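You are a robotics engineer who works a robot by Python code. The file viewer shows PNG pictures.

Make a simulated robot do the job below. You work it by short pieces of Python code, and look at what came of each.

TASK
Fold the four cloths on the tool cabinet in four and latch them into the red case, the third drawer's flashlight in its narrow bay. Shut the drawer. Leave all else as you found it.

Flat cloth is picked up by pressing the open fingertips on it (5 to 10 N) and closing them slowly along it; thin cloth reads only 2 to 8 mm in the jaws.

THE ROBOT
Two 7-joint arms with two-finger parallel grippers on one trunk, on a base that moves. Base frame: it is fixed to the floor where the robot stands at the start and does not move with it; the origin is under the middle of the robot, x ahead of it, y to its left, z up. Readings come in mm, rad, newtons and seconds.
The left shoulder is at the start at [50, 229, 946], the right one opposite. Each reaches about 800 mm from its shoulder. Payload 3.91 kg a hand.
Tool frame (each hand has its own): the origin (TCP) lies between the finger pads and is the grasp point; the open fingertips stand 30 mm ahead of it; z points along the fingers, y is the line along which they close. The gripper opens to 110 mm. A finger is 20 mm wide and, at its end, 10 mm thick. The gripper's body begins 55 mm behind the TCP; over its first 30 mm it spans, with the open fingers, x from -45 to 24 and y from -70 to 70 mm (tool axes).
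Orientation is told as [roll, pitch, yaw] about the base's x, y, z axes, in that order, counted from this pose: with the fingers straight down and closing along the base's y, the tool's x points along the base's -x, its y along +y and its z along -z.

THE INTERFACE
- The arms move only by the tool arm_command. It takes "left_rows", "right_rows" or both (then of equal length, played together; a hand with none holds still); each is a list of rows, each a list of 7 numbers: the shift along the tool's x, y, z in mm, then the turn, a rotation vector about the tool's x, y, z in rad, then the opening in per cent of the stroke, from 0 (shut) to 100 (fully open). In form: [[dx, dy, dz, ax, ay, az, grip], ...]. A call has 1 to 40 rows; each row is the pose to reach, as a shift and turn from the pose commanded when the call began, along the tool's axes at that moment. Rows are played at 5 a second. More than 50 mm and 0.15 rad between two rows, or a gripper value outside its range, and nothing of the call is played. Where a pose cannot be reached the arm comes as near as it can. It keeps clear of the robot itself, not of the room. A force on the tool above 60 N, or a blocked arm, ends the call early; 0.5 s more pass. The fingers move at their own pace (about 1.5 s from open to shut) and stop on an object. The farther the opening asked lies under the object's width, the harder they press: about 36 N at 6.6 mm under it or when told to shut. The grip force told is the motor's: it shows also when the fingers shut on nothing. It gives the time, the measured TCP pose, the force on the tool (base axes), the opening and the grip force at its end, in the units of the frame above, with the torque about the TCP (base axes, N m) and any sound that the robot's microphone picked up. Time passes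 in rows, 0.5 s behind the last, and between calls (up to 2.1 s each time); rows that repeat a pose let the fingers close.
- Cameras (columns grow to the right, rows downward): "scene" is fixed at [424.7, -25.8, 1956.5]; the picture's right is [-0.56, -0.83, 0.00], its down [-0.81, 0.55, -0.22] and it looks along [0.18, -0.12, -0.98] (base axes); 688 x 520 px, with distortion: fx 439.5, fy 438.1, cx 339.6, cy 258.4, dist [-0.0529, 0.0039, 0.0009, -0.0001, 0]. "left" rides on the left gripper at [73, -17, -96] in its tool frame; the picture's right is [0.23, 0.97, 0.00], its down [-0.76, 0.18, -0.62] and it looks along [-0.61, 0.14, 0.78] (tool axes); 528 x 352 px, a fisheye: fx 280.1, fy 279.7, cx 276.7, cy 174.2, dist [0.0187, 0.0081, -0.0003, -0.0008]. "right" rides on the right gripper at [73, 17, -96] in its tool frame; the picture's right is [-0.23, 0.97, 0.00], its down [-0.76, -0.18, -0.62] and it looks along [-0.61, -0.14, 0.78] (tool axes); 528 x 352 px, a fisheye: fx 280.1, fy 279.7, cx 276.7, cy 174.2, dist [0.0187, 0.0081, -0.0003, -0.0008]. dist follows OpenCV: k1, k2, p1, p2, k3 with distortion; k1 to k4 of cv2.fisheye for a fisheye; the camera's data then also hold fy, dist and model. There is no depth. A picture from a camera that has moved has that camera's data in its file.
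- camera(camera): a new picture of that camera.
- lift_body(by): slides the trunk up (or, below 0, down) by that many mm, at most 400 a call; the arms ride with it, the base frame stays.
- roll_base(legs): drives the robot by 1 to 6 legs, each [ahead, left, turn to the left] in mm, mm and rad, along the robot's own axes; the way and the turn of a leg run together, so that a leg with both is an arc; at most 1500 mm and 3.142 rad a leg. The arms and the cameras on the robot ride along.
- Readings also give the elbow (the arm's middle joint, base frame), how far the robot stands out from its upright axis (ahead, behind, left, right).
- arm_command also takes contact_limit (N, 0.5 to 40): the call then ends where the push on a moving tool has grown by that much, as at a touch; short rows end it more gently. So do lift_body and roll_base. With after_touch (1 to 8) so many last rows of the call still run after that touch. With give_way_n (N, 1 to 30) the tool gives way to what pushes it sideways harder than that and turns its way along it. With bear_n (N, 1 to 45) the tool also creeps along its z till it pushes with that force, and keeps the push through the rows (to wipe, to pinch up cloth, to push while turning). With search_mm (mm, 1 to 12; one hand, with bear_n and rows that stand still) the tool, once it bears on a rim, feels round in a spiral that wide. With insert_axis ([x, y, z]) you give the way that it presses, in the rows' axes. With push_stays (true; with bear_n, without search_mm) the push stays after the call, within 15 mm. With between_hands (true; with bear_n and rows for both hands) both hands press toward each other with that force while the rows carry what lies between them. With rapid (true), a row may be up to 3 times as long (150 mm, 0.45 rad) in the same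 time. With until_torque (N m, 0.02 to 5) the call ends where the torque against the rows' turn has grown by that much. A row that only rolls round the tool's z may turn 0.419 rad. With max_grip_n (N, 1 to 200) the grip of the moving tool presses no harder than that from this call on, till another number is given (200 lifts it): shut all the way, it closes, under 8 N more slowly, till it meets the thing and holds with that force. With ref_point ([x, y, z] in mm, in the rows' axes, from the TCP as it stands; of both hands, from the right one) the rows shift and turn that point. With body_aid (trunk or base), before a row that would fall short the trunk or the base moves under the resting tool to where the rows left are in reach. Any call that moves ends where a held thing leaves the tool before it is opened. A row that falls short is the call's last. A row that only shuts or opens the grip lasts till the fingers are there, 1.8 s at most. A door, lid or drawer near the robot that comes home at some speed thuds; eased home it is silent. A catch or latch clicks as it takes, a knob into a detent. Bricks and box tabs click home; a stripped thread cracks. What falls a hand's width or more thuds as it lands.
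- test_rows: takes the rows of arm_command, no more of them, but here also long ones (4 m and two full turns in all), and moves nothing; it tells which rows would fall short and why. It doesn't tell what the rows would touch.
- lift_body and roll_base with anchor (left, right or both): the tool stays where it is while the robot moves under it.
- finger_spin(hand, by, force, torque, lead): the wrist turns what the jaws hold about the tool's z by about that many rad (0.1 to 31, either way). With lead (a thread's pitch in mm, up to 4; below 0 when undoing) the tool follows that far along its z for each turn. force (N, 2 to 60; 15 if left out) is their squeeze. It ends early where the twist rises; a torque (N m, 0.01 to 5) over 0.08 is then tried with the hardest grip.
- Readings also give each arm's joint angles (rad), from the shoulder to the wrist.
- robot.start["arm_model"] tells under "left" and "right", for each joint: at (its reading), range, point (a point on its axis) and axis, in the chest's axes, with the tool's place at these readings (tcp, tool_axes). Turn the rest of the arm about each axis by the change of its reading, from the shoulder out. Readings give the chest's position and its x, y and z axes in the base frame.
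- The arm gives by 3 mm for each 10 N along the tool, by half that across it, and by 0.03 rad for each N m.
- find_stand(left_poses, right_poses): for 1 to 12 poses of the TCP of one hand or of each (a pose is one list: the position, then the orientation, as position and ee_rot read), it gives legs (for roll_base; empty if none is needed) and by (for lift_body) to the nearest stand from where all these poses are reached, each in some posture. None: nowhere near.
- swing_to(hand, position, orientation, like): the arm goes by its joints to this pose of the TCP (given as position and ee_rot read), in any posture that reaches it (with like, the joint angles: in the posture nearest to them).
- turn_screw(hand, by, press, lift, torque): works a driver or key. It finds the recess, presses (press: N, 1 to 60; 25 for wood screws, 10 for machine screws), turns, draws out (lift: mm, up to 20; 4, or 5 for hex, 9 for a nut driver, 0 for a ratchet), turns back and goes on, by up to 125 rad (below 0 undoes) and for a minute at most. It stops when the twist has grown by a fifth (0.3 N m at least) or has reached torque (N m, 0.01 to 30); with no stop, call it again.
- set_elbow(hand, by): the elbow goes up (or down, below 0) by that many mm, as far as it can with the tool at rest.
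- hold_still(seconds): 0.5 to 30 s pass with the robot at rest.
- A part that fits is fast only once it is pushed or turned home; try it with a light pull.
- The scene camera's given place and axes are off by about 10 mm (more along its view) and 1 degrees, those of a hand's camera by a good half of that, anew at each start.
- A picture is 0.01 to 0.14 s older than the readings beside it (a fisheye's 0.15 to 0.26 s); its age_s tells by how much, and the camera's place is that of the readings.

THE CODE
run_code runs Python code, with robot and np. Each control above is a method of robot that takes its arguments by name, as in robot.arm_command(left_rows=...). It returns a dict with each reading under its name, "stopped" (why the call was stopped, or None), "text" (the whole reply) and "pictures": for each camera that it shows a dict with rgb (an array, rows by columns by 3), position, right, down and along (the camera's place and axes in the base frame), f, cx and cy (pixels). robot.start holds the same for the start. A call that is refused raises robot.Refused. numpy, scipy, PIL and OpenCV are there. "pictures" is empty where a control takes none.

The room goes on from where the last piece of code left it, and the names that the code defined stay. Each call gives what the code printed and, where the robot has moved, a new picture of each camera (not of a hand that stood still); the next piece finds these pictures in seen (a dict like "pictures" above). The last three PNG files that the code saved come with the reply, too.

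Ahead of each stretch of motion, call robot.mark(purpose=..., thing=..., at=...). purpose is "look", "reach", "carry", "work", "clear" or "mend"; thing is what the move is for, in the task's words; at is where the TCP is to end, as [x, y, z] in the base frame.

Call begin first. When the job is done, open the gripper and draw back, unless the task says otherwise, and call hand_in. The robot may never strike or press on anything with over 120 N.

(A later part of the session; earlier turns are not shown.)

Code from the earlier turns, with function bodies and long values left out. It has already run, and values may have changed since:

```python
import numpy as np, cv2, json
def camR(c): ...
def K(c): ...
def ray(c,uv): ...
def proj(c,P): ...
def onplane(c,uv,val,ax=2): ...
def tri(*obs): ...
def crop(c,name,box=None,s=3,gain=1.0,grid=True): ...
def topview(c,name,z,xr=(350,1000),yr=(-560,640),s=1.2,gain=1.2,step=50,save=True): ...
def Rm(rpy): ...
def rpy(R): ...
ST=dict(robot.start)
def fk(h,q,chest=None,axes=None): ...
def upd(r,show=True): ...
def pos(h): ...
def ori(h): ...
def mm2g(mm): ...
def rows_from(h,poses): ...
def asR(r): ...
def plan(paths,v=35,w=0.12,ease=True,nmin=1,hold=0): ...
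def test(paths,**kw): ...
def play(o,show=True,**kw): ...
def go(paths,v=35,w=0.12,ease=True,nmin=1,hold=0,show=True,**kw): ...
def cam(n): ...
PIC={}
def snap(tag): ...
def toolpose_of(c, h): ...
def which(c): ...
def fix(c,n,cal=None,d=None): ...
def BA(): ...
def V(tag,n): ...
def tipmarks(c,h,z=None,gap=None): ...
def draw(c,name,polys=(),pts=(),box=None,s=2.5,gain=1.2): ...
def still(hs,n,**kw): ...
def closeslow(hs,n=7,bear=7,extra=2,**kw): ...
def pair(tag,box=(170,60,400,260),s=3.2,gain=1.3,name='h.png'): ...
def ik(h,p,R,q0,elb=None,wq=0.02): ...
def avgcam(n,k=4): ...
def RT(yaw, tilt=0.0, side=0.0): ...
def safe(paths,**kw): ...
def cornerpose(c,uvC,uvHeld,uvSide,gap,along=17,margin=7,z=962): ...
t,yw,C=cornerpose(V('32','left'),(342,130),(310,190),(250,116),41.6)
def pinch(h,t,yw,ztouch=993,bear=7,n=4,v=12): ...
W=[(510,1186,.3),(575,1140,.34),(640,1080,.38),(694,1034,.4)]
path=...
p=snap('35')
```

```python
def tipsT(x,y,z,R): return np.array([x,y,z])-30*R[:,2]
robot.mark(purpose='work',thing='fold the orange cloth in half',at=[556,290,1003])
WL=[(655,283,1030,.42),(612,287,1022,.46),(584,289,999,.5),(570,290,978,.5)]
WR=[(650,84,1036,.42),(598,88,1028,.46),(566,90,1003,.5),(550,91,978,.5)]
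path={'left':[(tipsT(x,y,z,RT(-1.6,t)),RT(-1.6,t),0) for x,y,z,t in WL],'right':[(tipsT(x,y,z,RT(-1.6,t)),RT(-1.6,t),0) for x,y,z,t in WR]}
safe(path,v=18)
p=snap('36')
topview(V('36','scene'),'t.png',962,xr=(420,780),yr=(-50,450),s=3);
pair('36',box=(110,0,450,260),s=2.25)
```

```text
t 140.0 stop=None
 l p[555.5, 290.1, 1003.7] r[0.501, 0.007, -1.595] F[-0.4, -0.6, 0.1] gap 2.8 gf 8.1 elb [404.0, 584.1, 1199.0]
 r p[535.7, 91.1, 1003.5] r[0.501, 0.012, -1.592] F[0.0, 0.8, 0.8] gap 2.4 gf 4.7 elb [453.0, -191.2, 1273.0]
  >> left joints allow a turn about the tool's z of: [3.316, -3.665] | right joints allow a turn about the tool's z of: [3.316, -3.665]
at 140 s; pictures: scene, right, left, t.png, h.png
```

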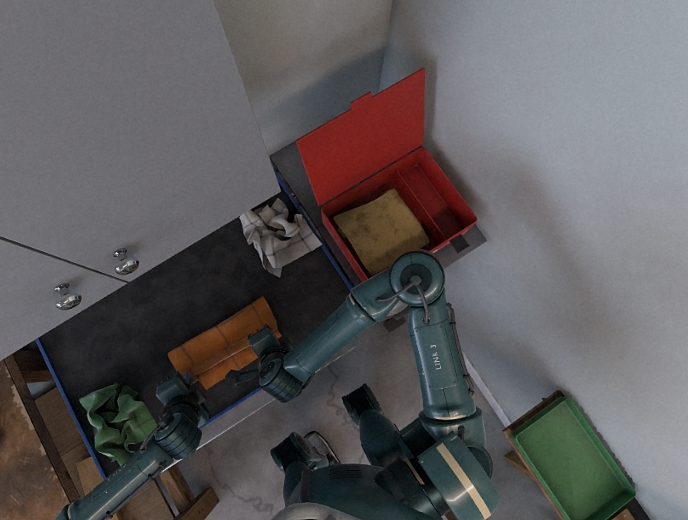

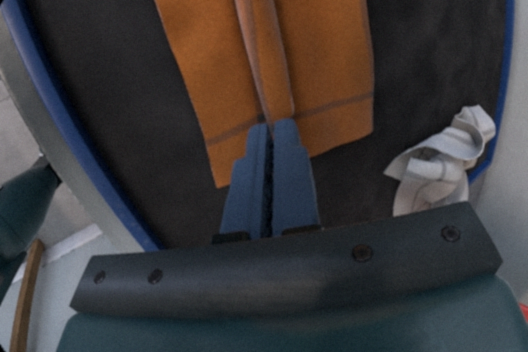

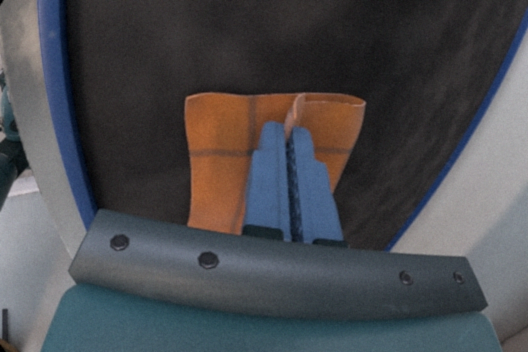

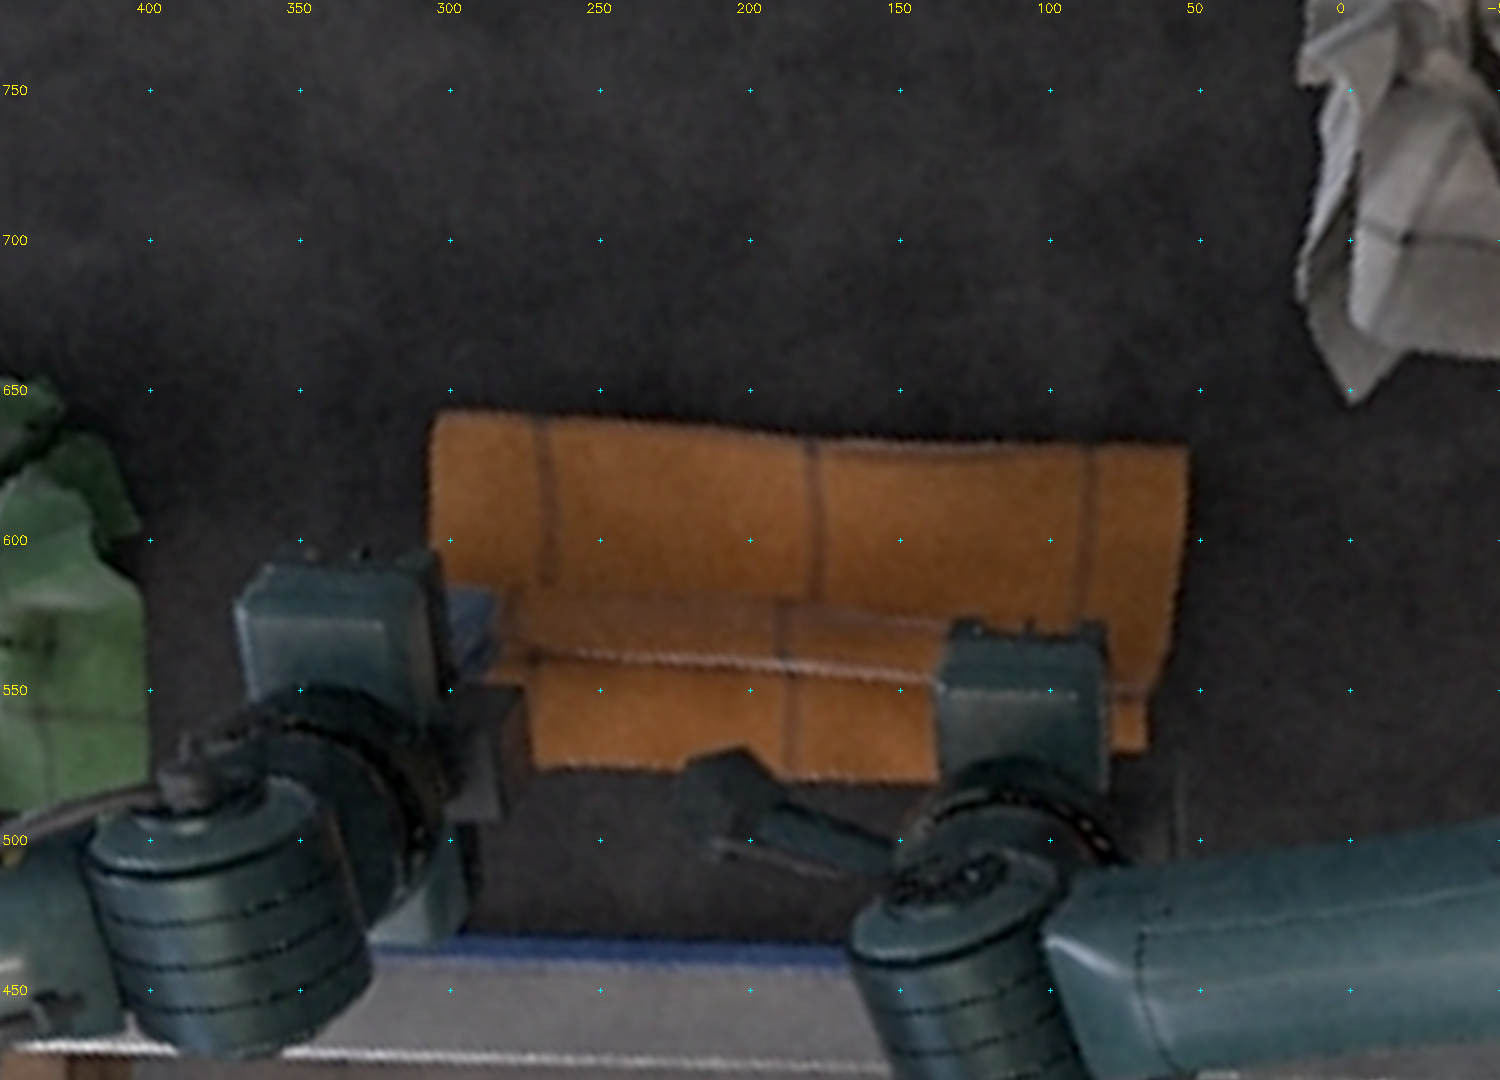

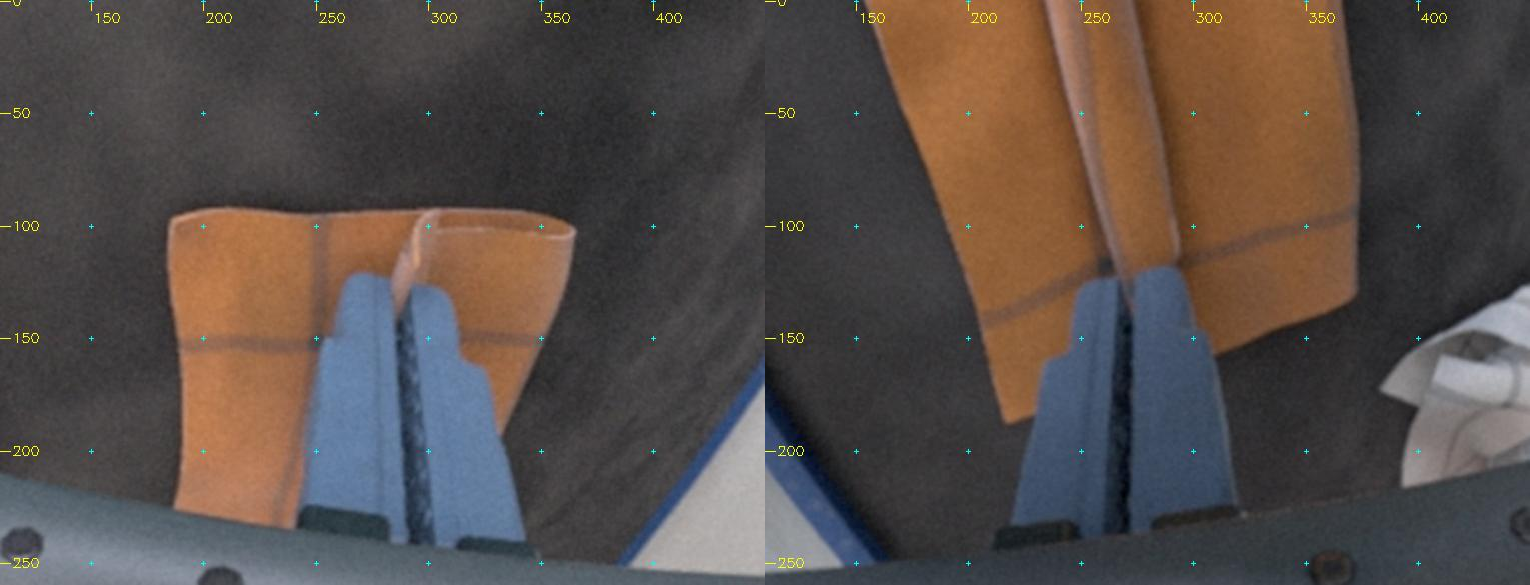

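```python
robot.mark(purpose='clear',thing='let go of the folded edge of the orange cloth',at=[550,290,1022])
o={h:[(pos(h)+[dx,0,dz],ori(h),g) for dx,dz,g in ((0,2,15),(0,7,35),(-2,12,52),(-5,16,52),(-8,20,52))] for h in('left','right')}
play(o)
p=snap('37')
topview(V('37','scene'),'t.png',962,xr=(420,780),yr=(-50,450),s=3);
pair('37',box=(110,0,450,260),s=2.25)
```

```text
t 141.4 stop=None
 l p[547.1, 289.7, 1023.5] r[0.501, 0.007, -1.595] F[-0.3, -0.4, 0.0] gap 57.4 gf 0.1 elb [401.9, 586.1, 1212.0]
 r p[527.4, 90.8, 1023.7] r[0.508, 0.009, -1.592] F[0.0, 0.5, 0.6] gap 57.0 gf 0.0 elb [448.9, -192.9, 1285.9]
  >> left joints allow a turn about the tool's z of: [3.316, -3.491] | right joints allow a turn about the tool's z of: [3.142, -3.491]
at 141 s; pictures: scene, right, left, t.png, h.png
```

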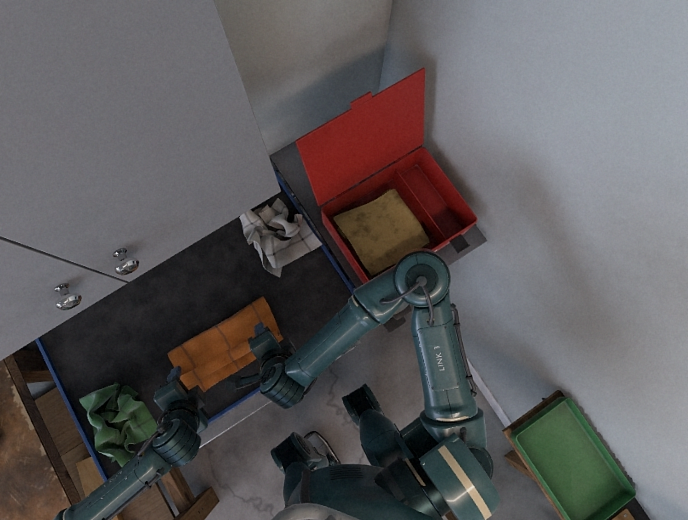

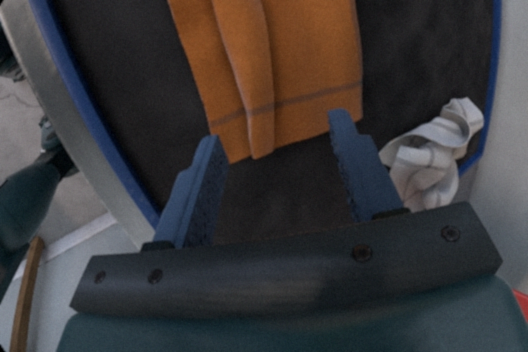

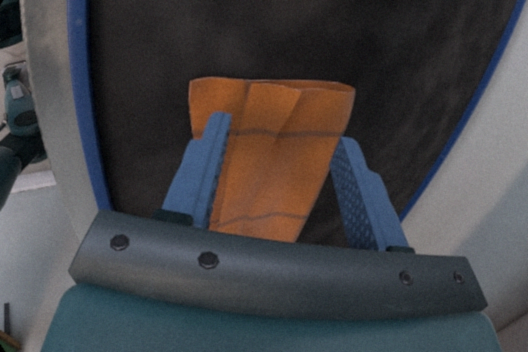

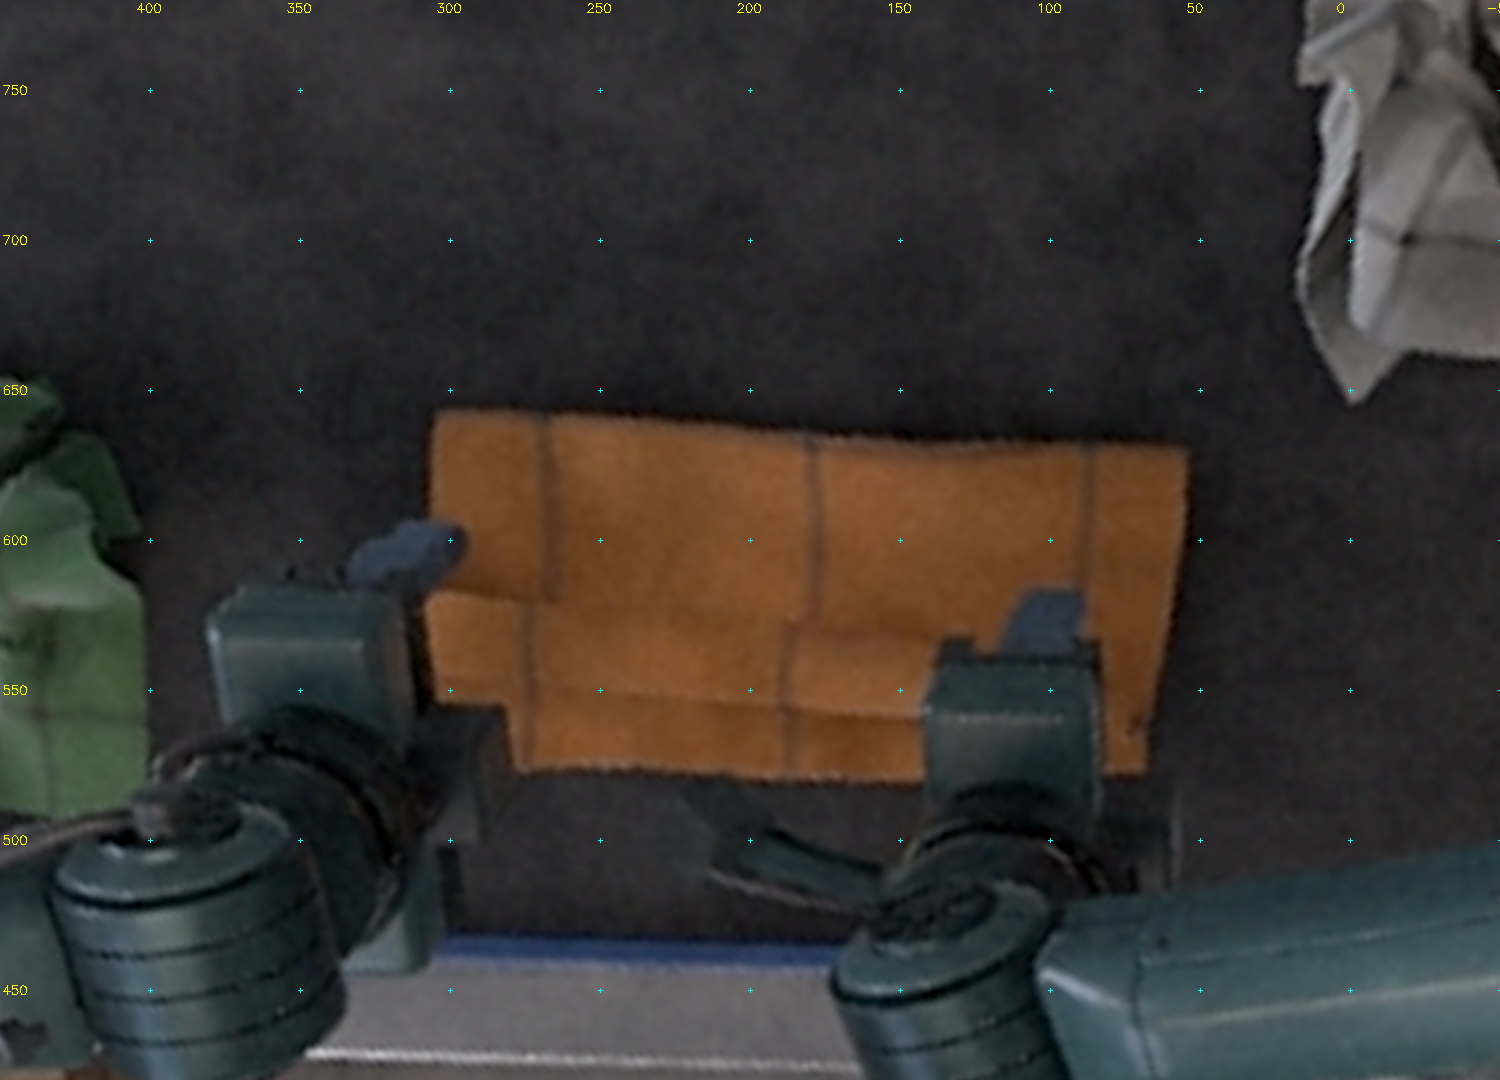

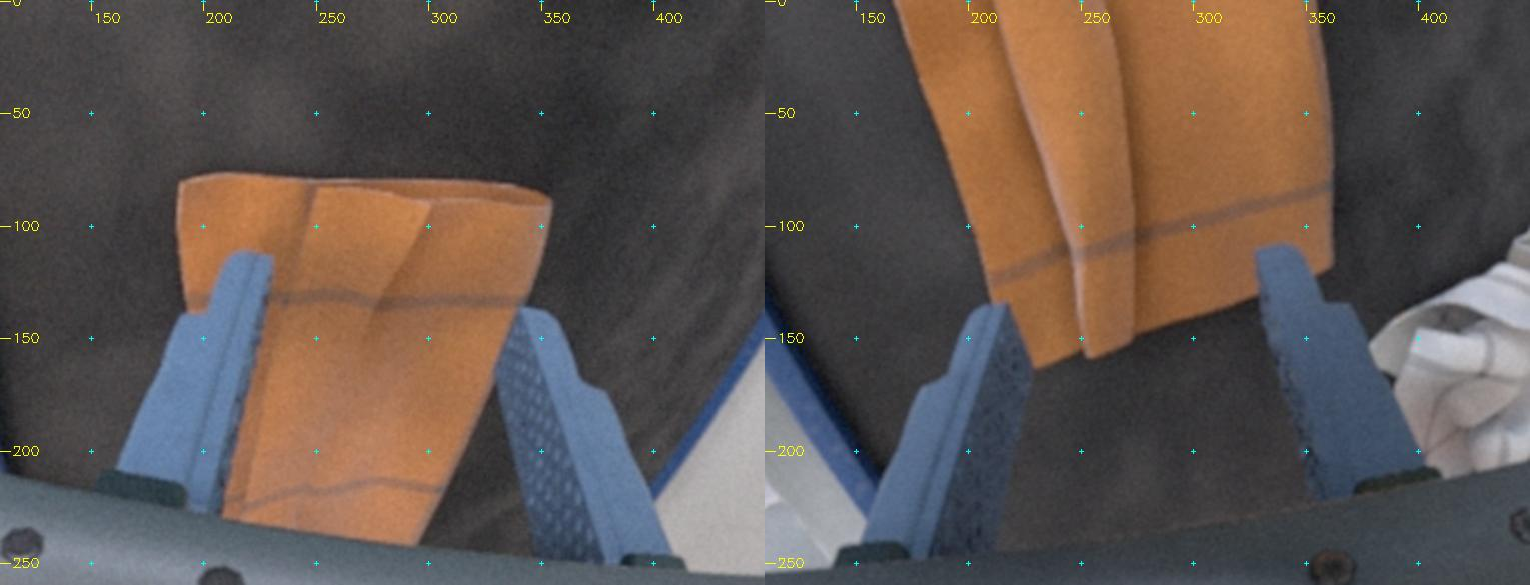

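```python
def edgeT(x,y,z,R,gap,sgn):
    # TCP for the inner lower edge of the finger on the base +x (sgn=1) or -x side
    yv=R[:,1]*np.sign(R[0,1])*sgn
    return np.array([x,y,z])-30*R[:,2]-gap/2*yv
robot.mark(purpose='mend',thing='sweep the hem of the orange cloth open',at=[470,282,1000])
Rs=RT(-1.61,-0.12);g=mm2g(90)
path={'left':[([555,286,1035],RT(-1.6,0.15),g),(edgeT(603,282,985,Rs,90,1),Rs,g),(edgeT(600,282,966,Rs,90,1),Rs,g)],
      'right':[([540,94,1035],RT(-1.6,0.15),g),(edgeT(590,97,984,Rs,90,1),Rs,g),(edgeT(587,97,964.5,Rs,90,1),Rs,g)]}
safe(path,v=12,w=0.11)
p=snap('38')
pair('38',box=(110,0,450,260),s=2.25)
for h in('left','right'):
    R=ori(h);print(h,pos(h)+30*R[:,2]+ST[h+'_finger_gap']/2*R[:,1]*np.sign(R[0,1]))
```

```text
t 143.6 stop=None
 l p[558.6, 283.7, 1001.1] r[-0.117, -0.002, -1.608] F[-0.3, 0.0, 0.0] gap 90.3 gf 0.1 elb [432.9, 545.1, 1198.9]
 r p[545.5, 99.1, 999.2] r[-0.125, -0.002, -1.611] F[-0.1, 0.2, 0.5] gap 89.6 gf 0.0 elb [463.2, -177.1, 1245.9]
  >> left joints allow a turn about the tool's z of: [2.443, -3.491] | right joints allow a turn about the tool's z of: [3.665, -2.618]
left [599.908 282.092 966.035]
right [586.174  97.393 963.849]
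at 144 s; pictures: scene, right, left, h.png
```

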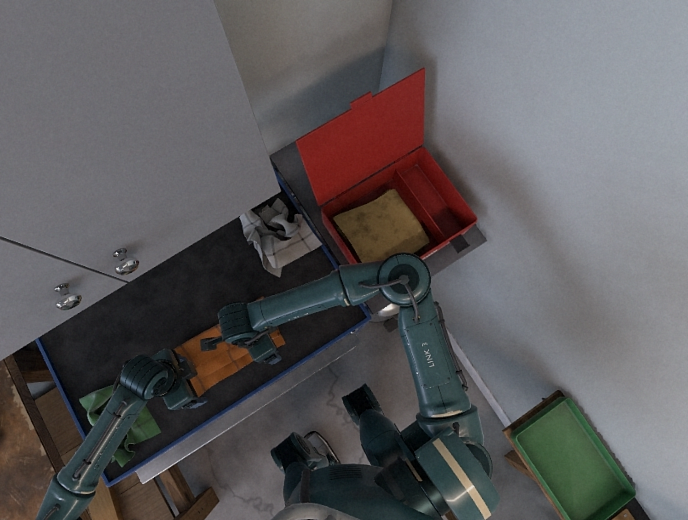

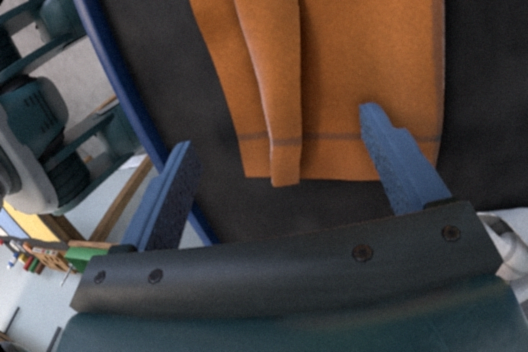

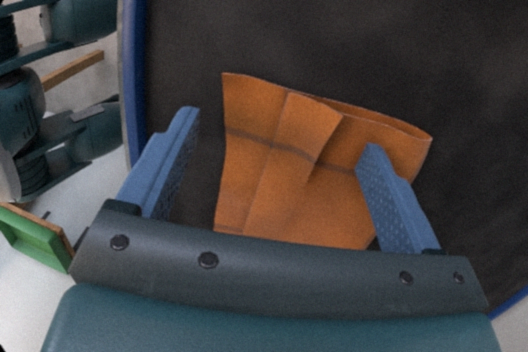

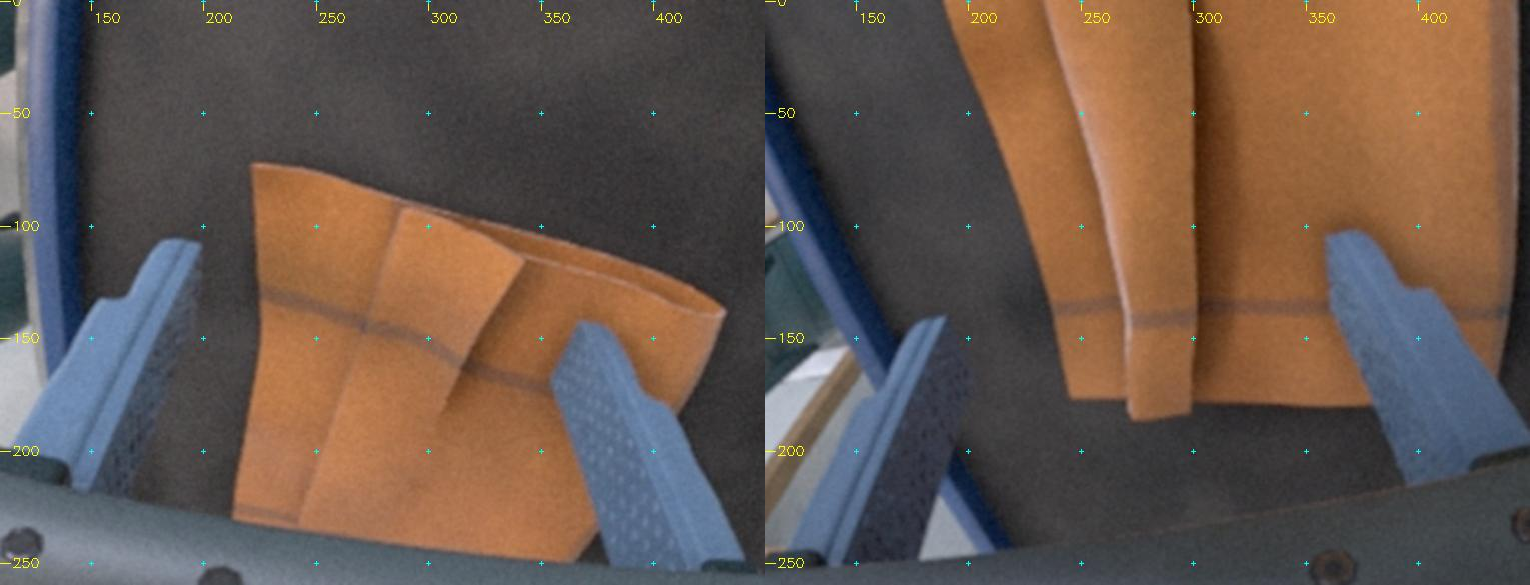

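```python
path={'left':[(pos('left')+[-86,2,0],None,None)],'right':[(pos('right')+[-80,2,0.3],None,None)]}
safe(path,v=9)
p=snap('39')
pair('39',box=(160,0,500,260),s=2.25)
topview(V('39','scene'),'t.png',962,xr=(420,780),yr=(-50,450),s=3);
```

```text
t 146.3 stop=None
 l p[473.5, 285.8, 1001.8] r[-0.114, -0.002, -1.608] F[-0.2, -0.2, 0.1] gap 90.3 gf 0.1 elb [412.0, 573.9, 1199.9]
 r p[465.7, 100.8, 1000.0] r[-0.125, 0.0, -1.613] F[-0.2, 0.1, 0.3] gap 89.6 gf 0.0 elb [457.0, -192.0, 1251.9]
  >> left joints allow a turn about the tool's z of: [2.618, -3.316] | right joints allow a turn about the tool's z of: [3.665, -2.967]
at 146 s; pictures: scene, right, left, h.png, t.png
```

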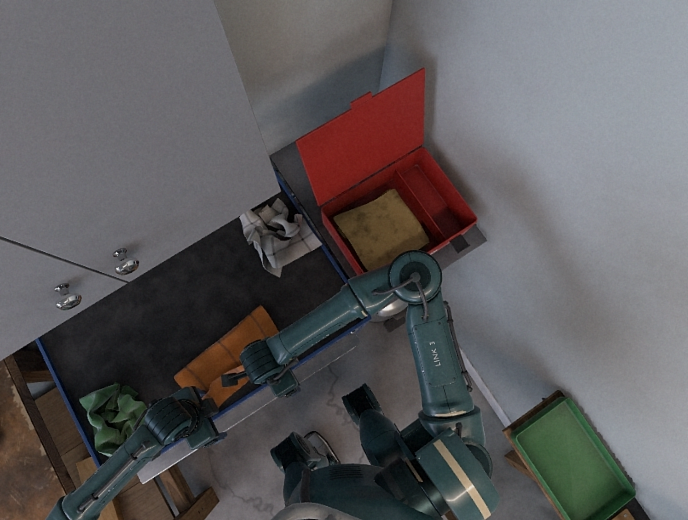

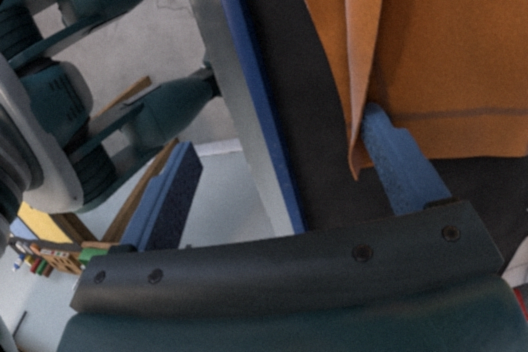

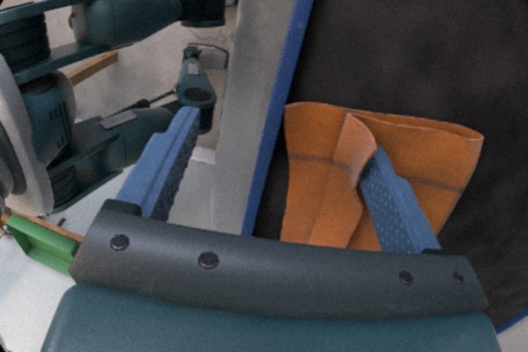

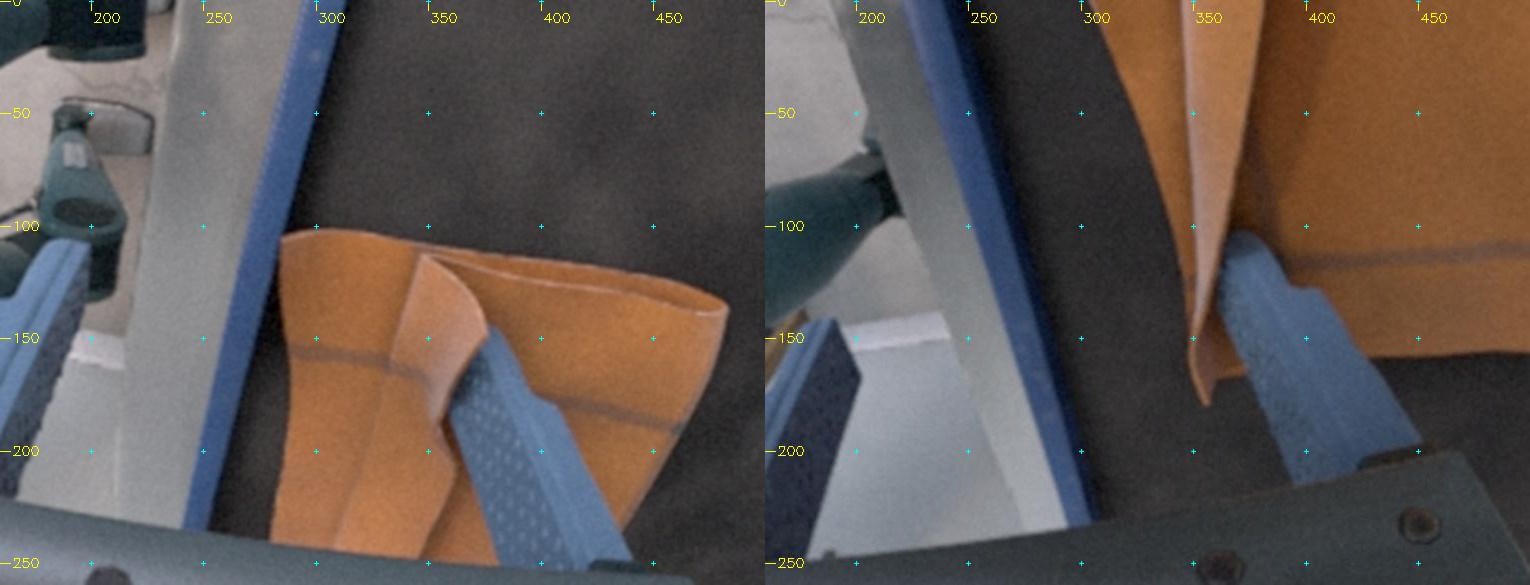

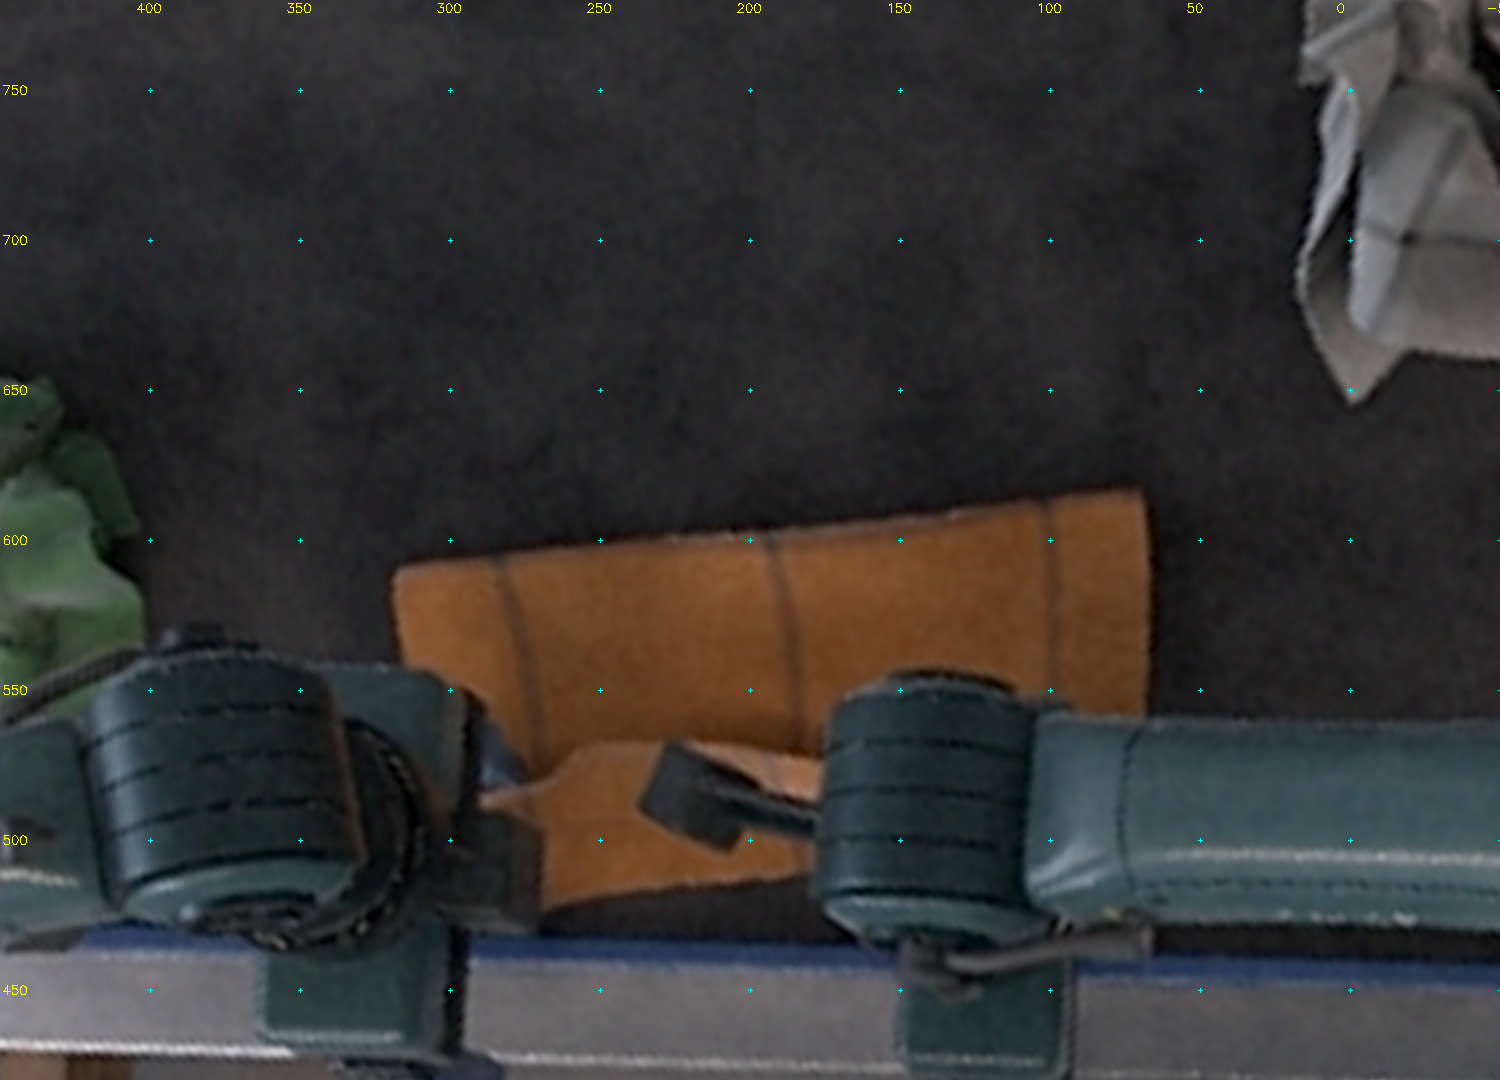

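```python
pl=pos('left');pr=pos('right')
path={'left':[(pl+[-5,0,7],None,None),(pl+[-16,0,13],None,None),(pl+[-32,0,13],None,None)],
      'right':[(pr+[-3,0,4],None,None),(pr+[-10,0,8],None,None),(pr+[-22,0,8],None,None)]}
safe(path,v=7)
p=snap('40')
pair('40',box=(160,0,500,260),s=2.25)
topview(V('40','scene'),'t.png',962,xr=(420,780),yr=(-50,450),s=2.5);
```

```text
t 148.2 stop=None
 l p[441.6, 286.1, 1014.5] r[-0.114, -0.002, -1.608] F[-0.3, -0.1, 0.0] gap 90.3 gf 0.0 elb [407.4, 581.2, 1210.1]
 r p[443.8, 101.6, 1008.2] r[-0.125, 0.0, -1.613] F[-0.1, 0.2, 0.4] gap 89.6 gf 0.1 elb [453.9, -192.9, 1260.0]
  >> left joints allow a turn about the tool's z of: [2.793, -3.142] | right joints allow a turn about the tool's z of: [3.665, -2.967]
at 148 s; pictures: scene, right, left, h.png, t.png
```

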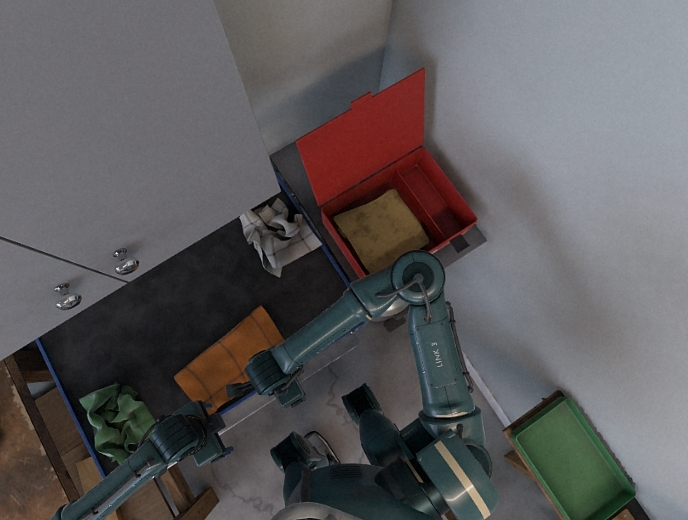

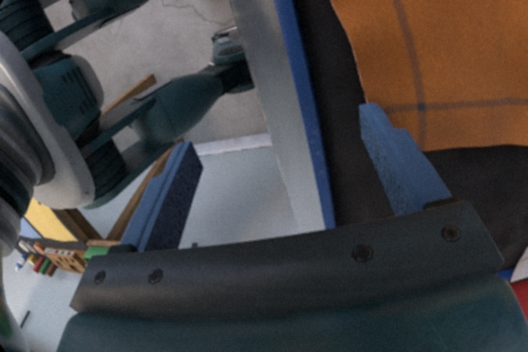

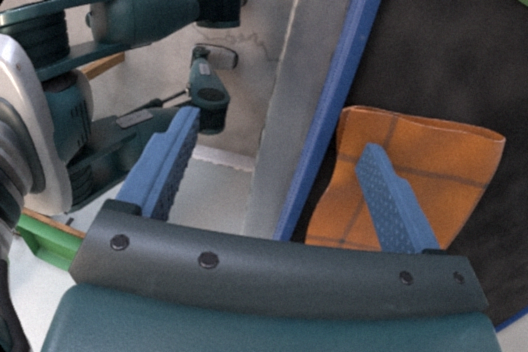

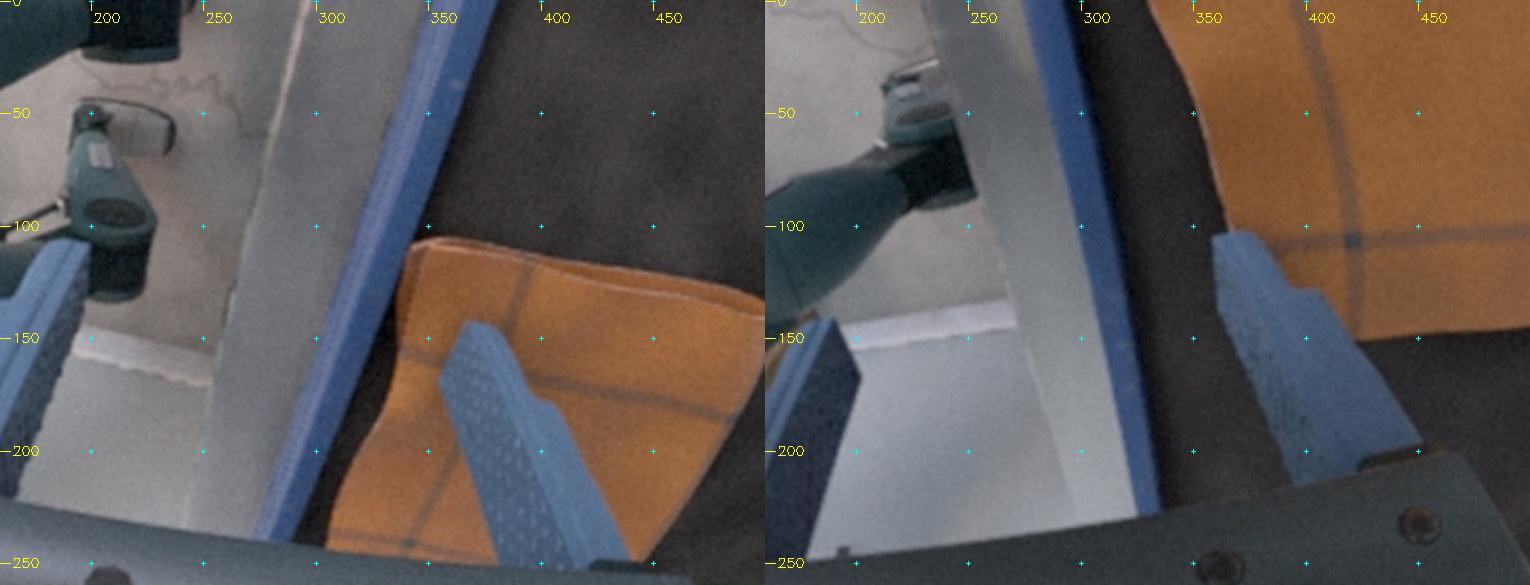

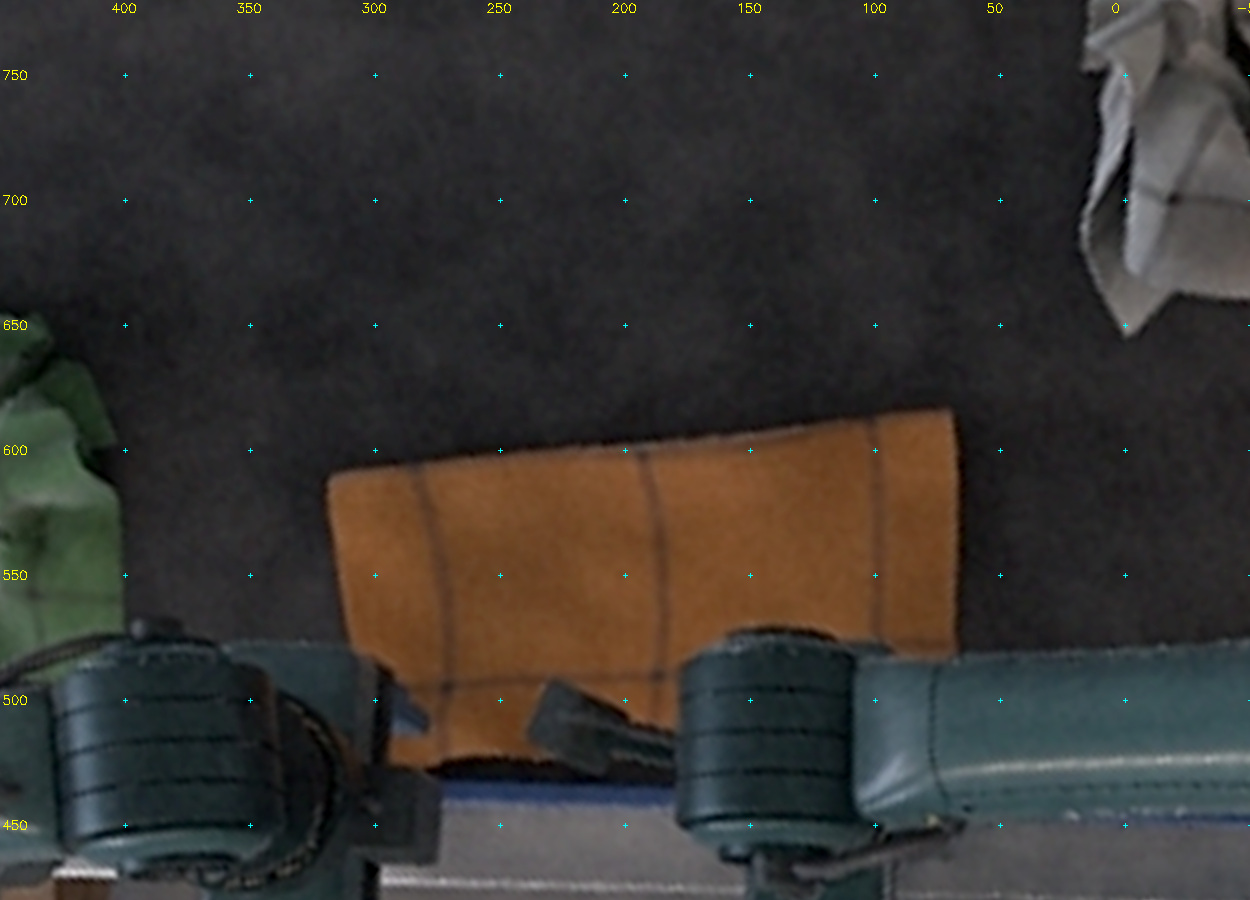

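```python
crop(PIC['2']['left'],'a.png',box=(140,40,290,210),s=6,gain=1.3)
crop(PIC['10']['left'],'b.png',box=(200,0,450,155),s=5.5,gain=1.3)
topview(V('0','scene'),'t.png',962,xr=(460,700),yr=(370,570),s=4.5,step=20,gain=1.6);
```

```text
at 148 s; pictures: a.png, b.png, t.png
```

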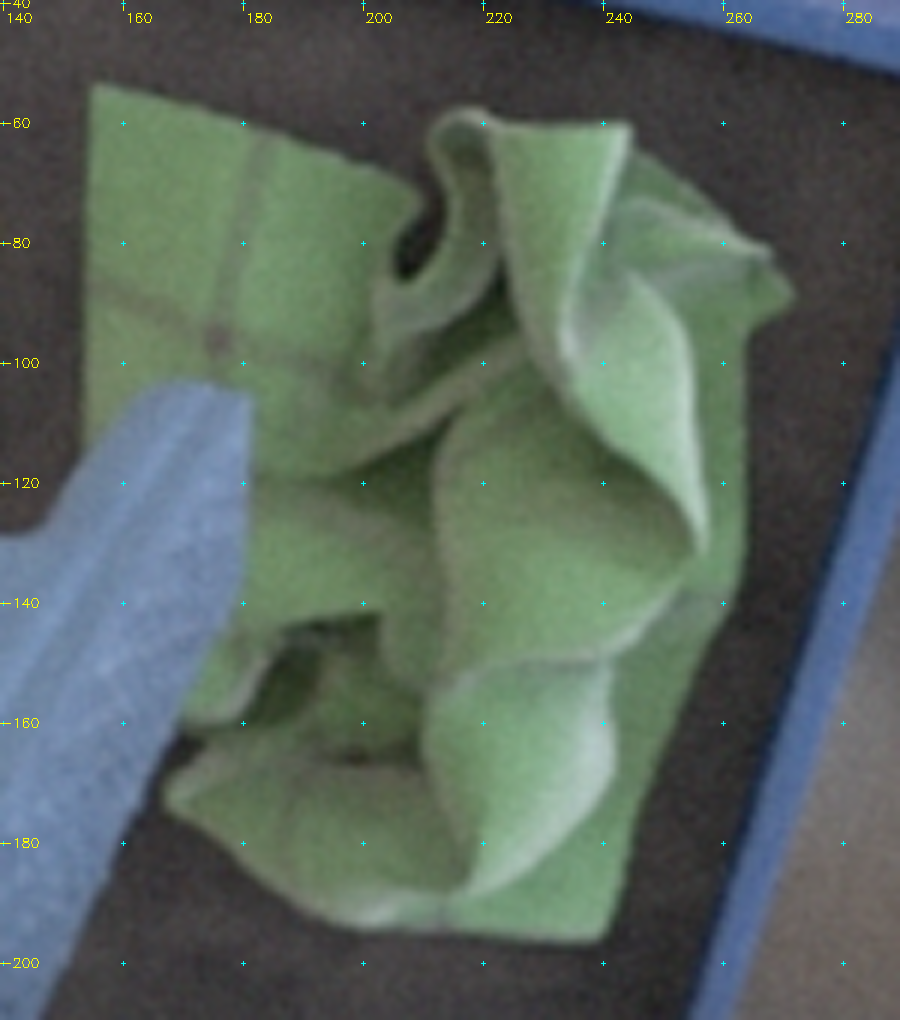

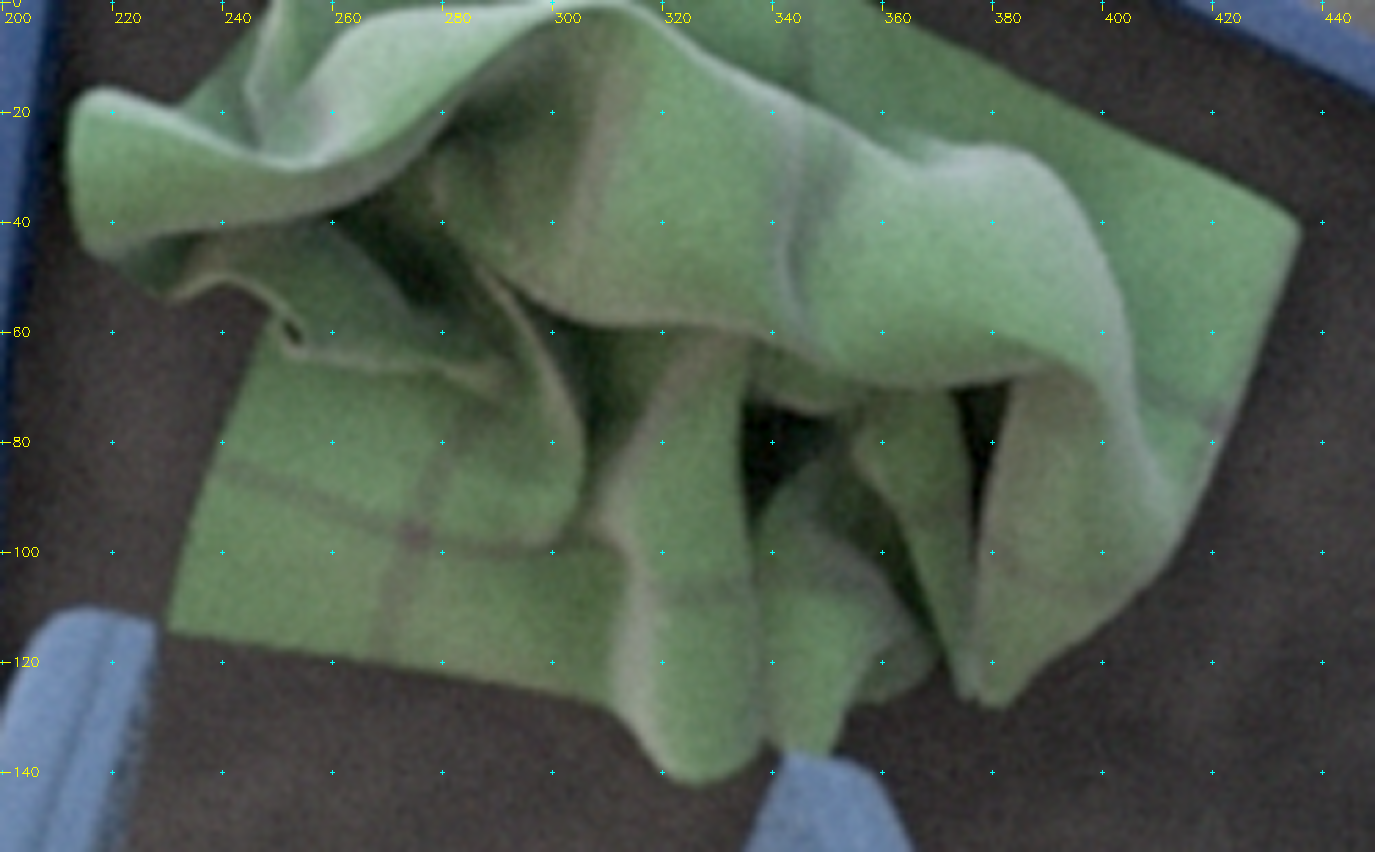

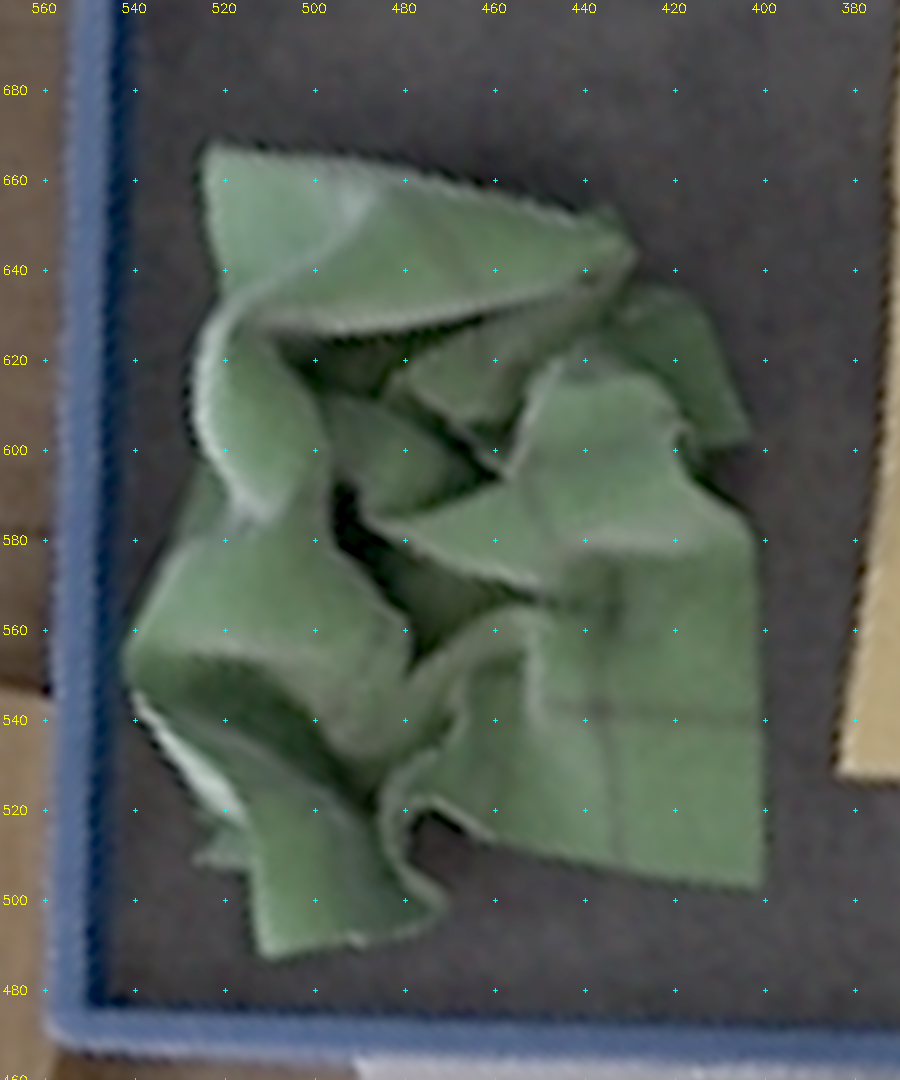

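```python
robot.mark(purpose='reach',thing='the middle of the orange cloth, for the second fold',at=[541,188,993])
path={'left':[([445,296,1045],RT(-1.6,-0.08),None),([480,400,1095],RT(-1.6,0),mm2g(60)),([520,490,1110],RT(-1.6,0),mm2g(42))],
      'right':[([450,104,1038],RT(-1.5,-0.08),None),([500,145,1050],RT(-0.7,0),mm2g(70)),([541,188,1030],RT(0.08,0),mm2g(54))]}
safe(path)
p=snap('41')
topview(V('41','scene'),'t.png',964,xr=(420,780),yr=(-50,450),s=2.5);
topview(V('41','right'),'t2.png',964,xr=(440,660),yr=(40,350),s=3.5,step=20);
crop(p['left'],'l.png',s=2.5,gain=1.3)
```

```text
t 151.9 stop=None
 l p[520.5, 490.0, 1110.5] r[-0.003, 0.005, -1.604] F[-0.1, -0.3, -0.2] gap 43.4 gf 0.0 elb [288.1, 666.1, 1230.0]
 r p[541.0, 187.4, 1030.3] r[0.002, 0.002, 0.077] F[0.0, 0.5, 0.6] gap 54.2 gf 0.0 elb [477.9, -105.9, 1247.1]
  >> left joints allow a turn about the tool's z of: [2.094, -3.84] | right joints allow a turn about the tool's z of: [4.887, -1.222]
at 152 s; pictures: scene, right, left, t.png, t2.png, l.png
```

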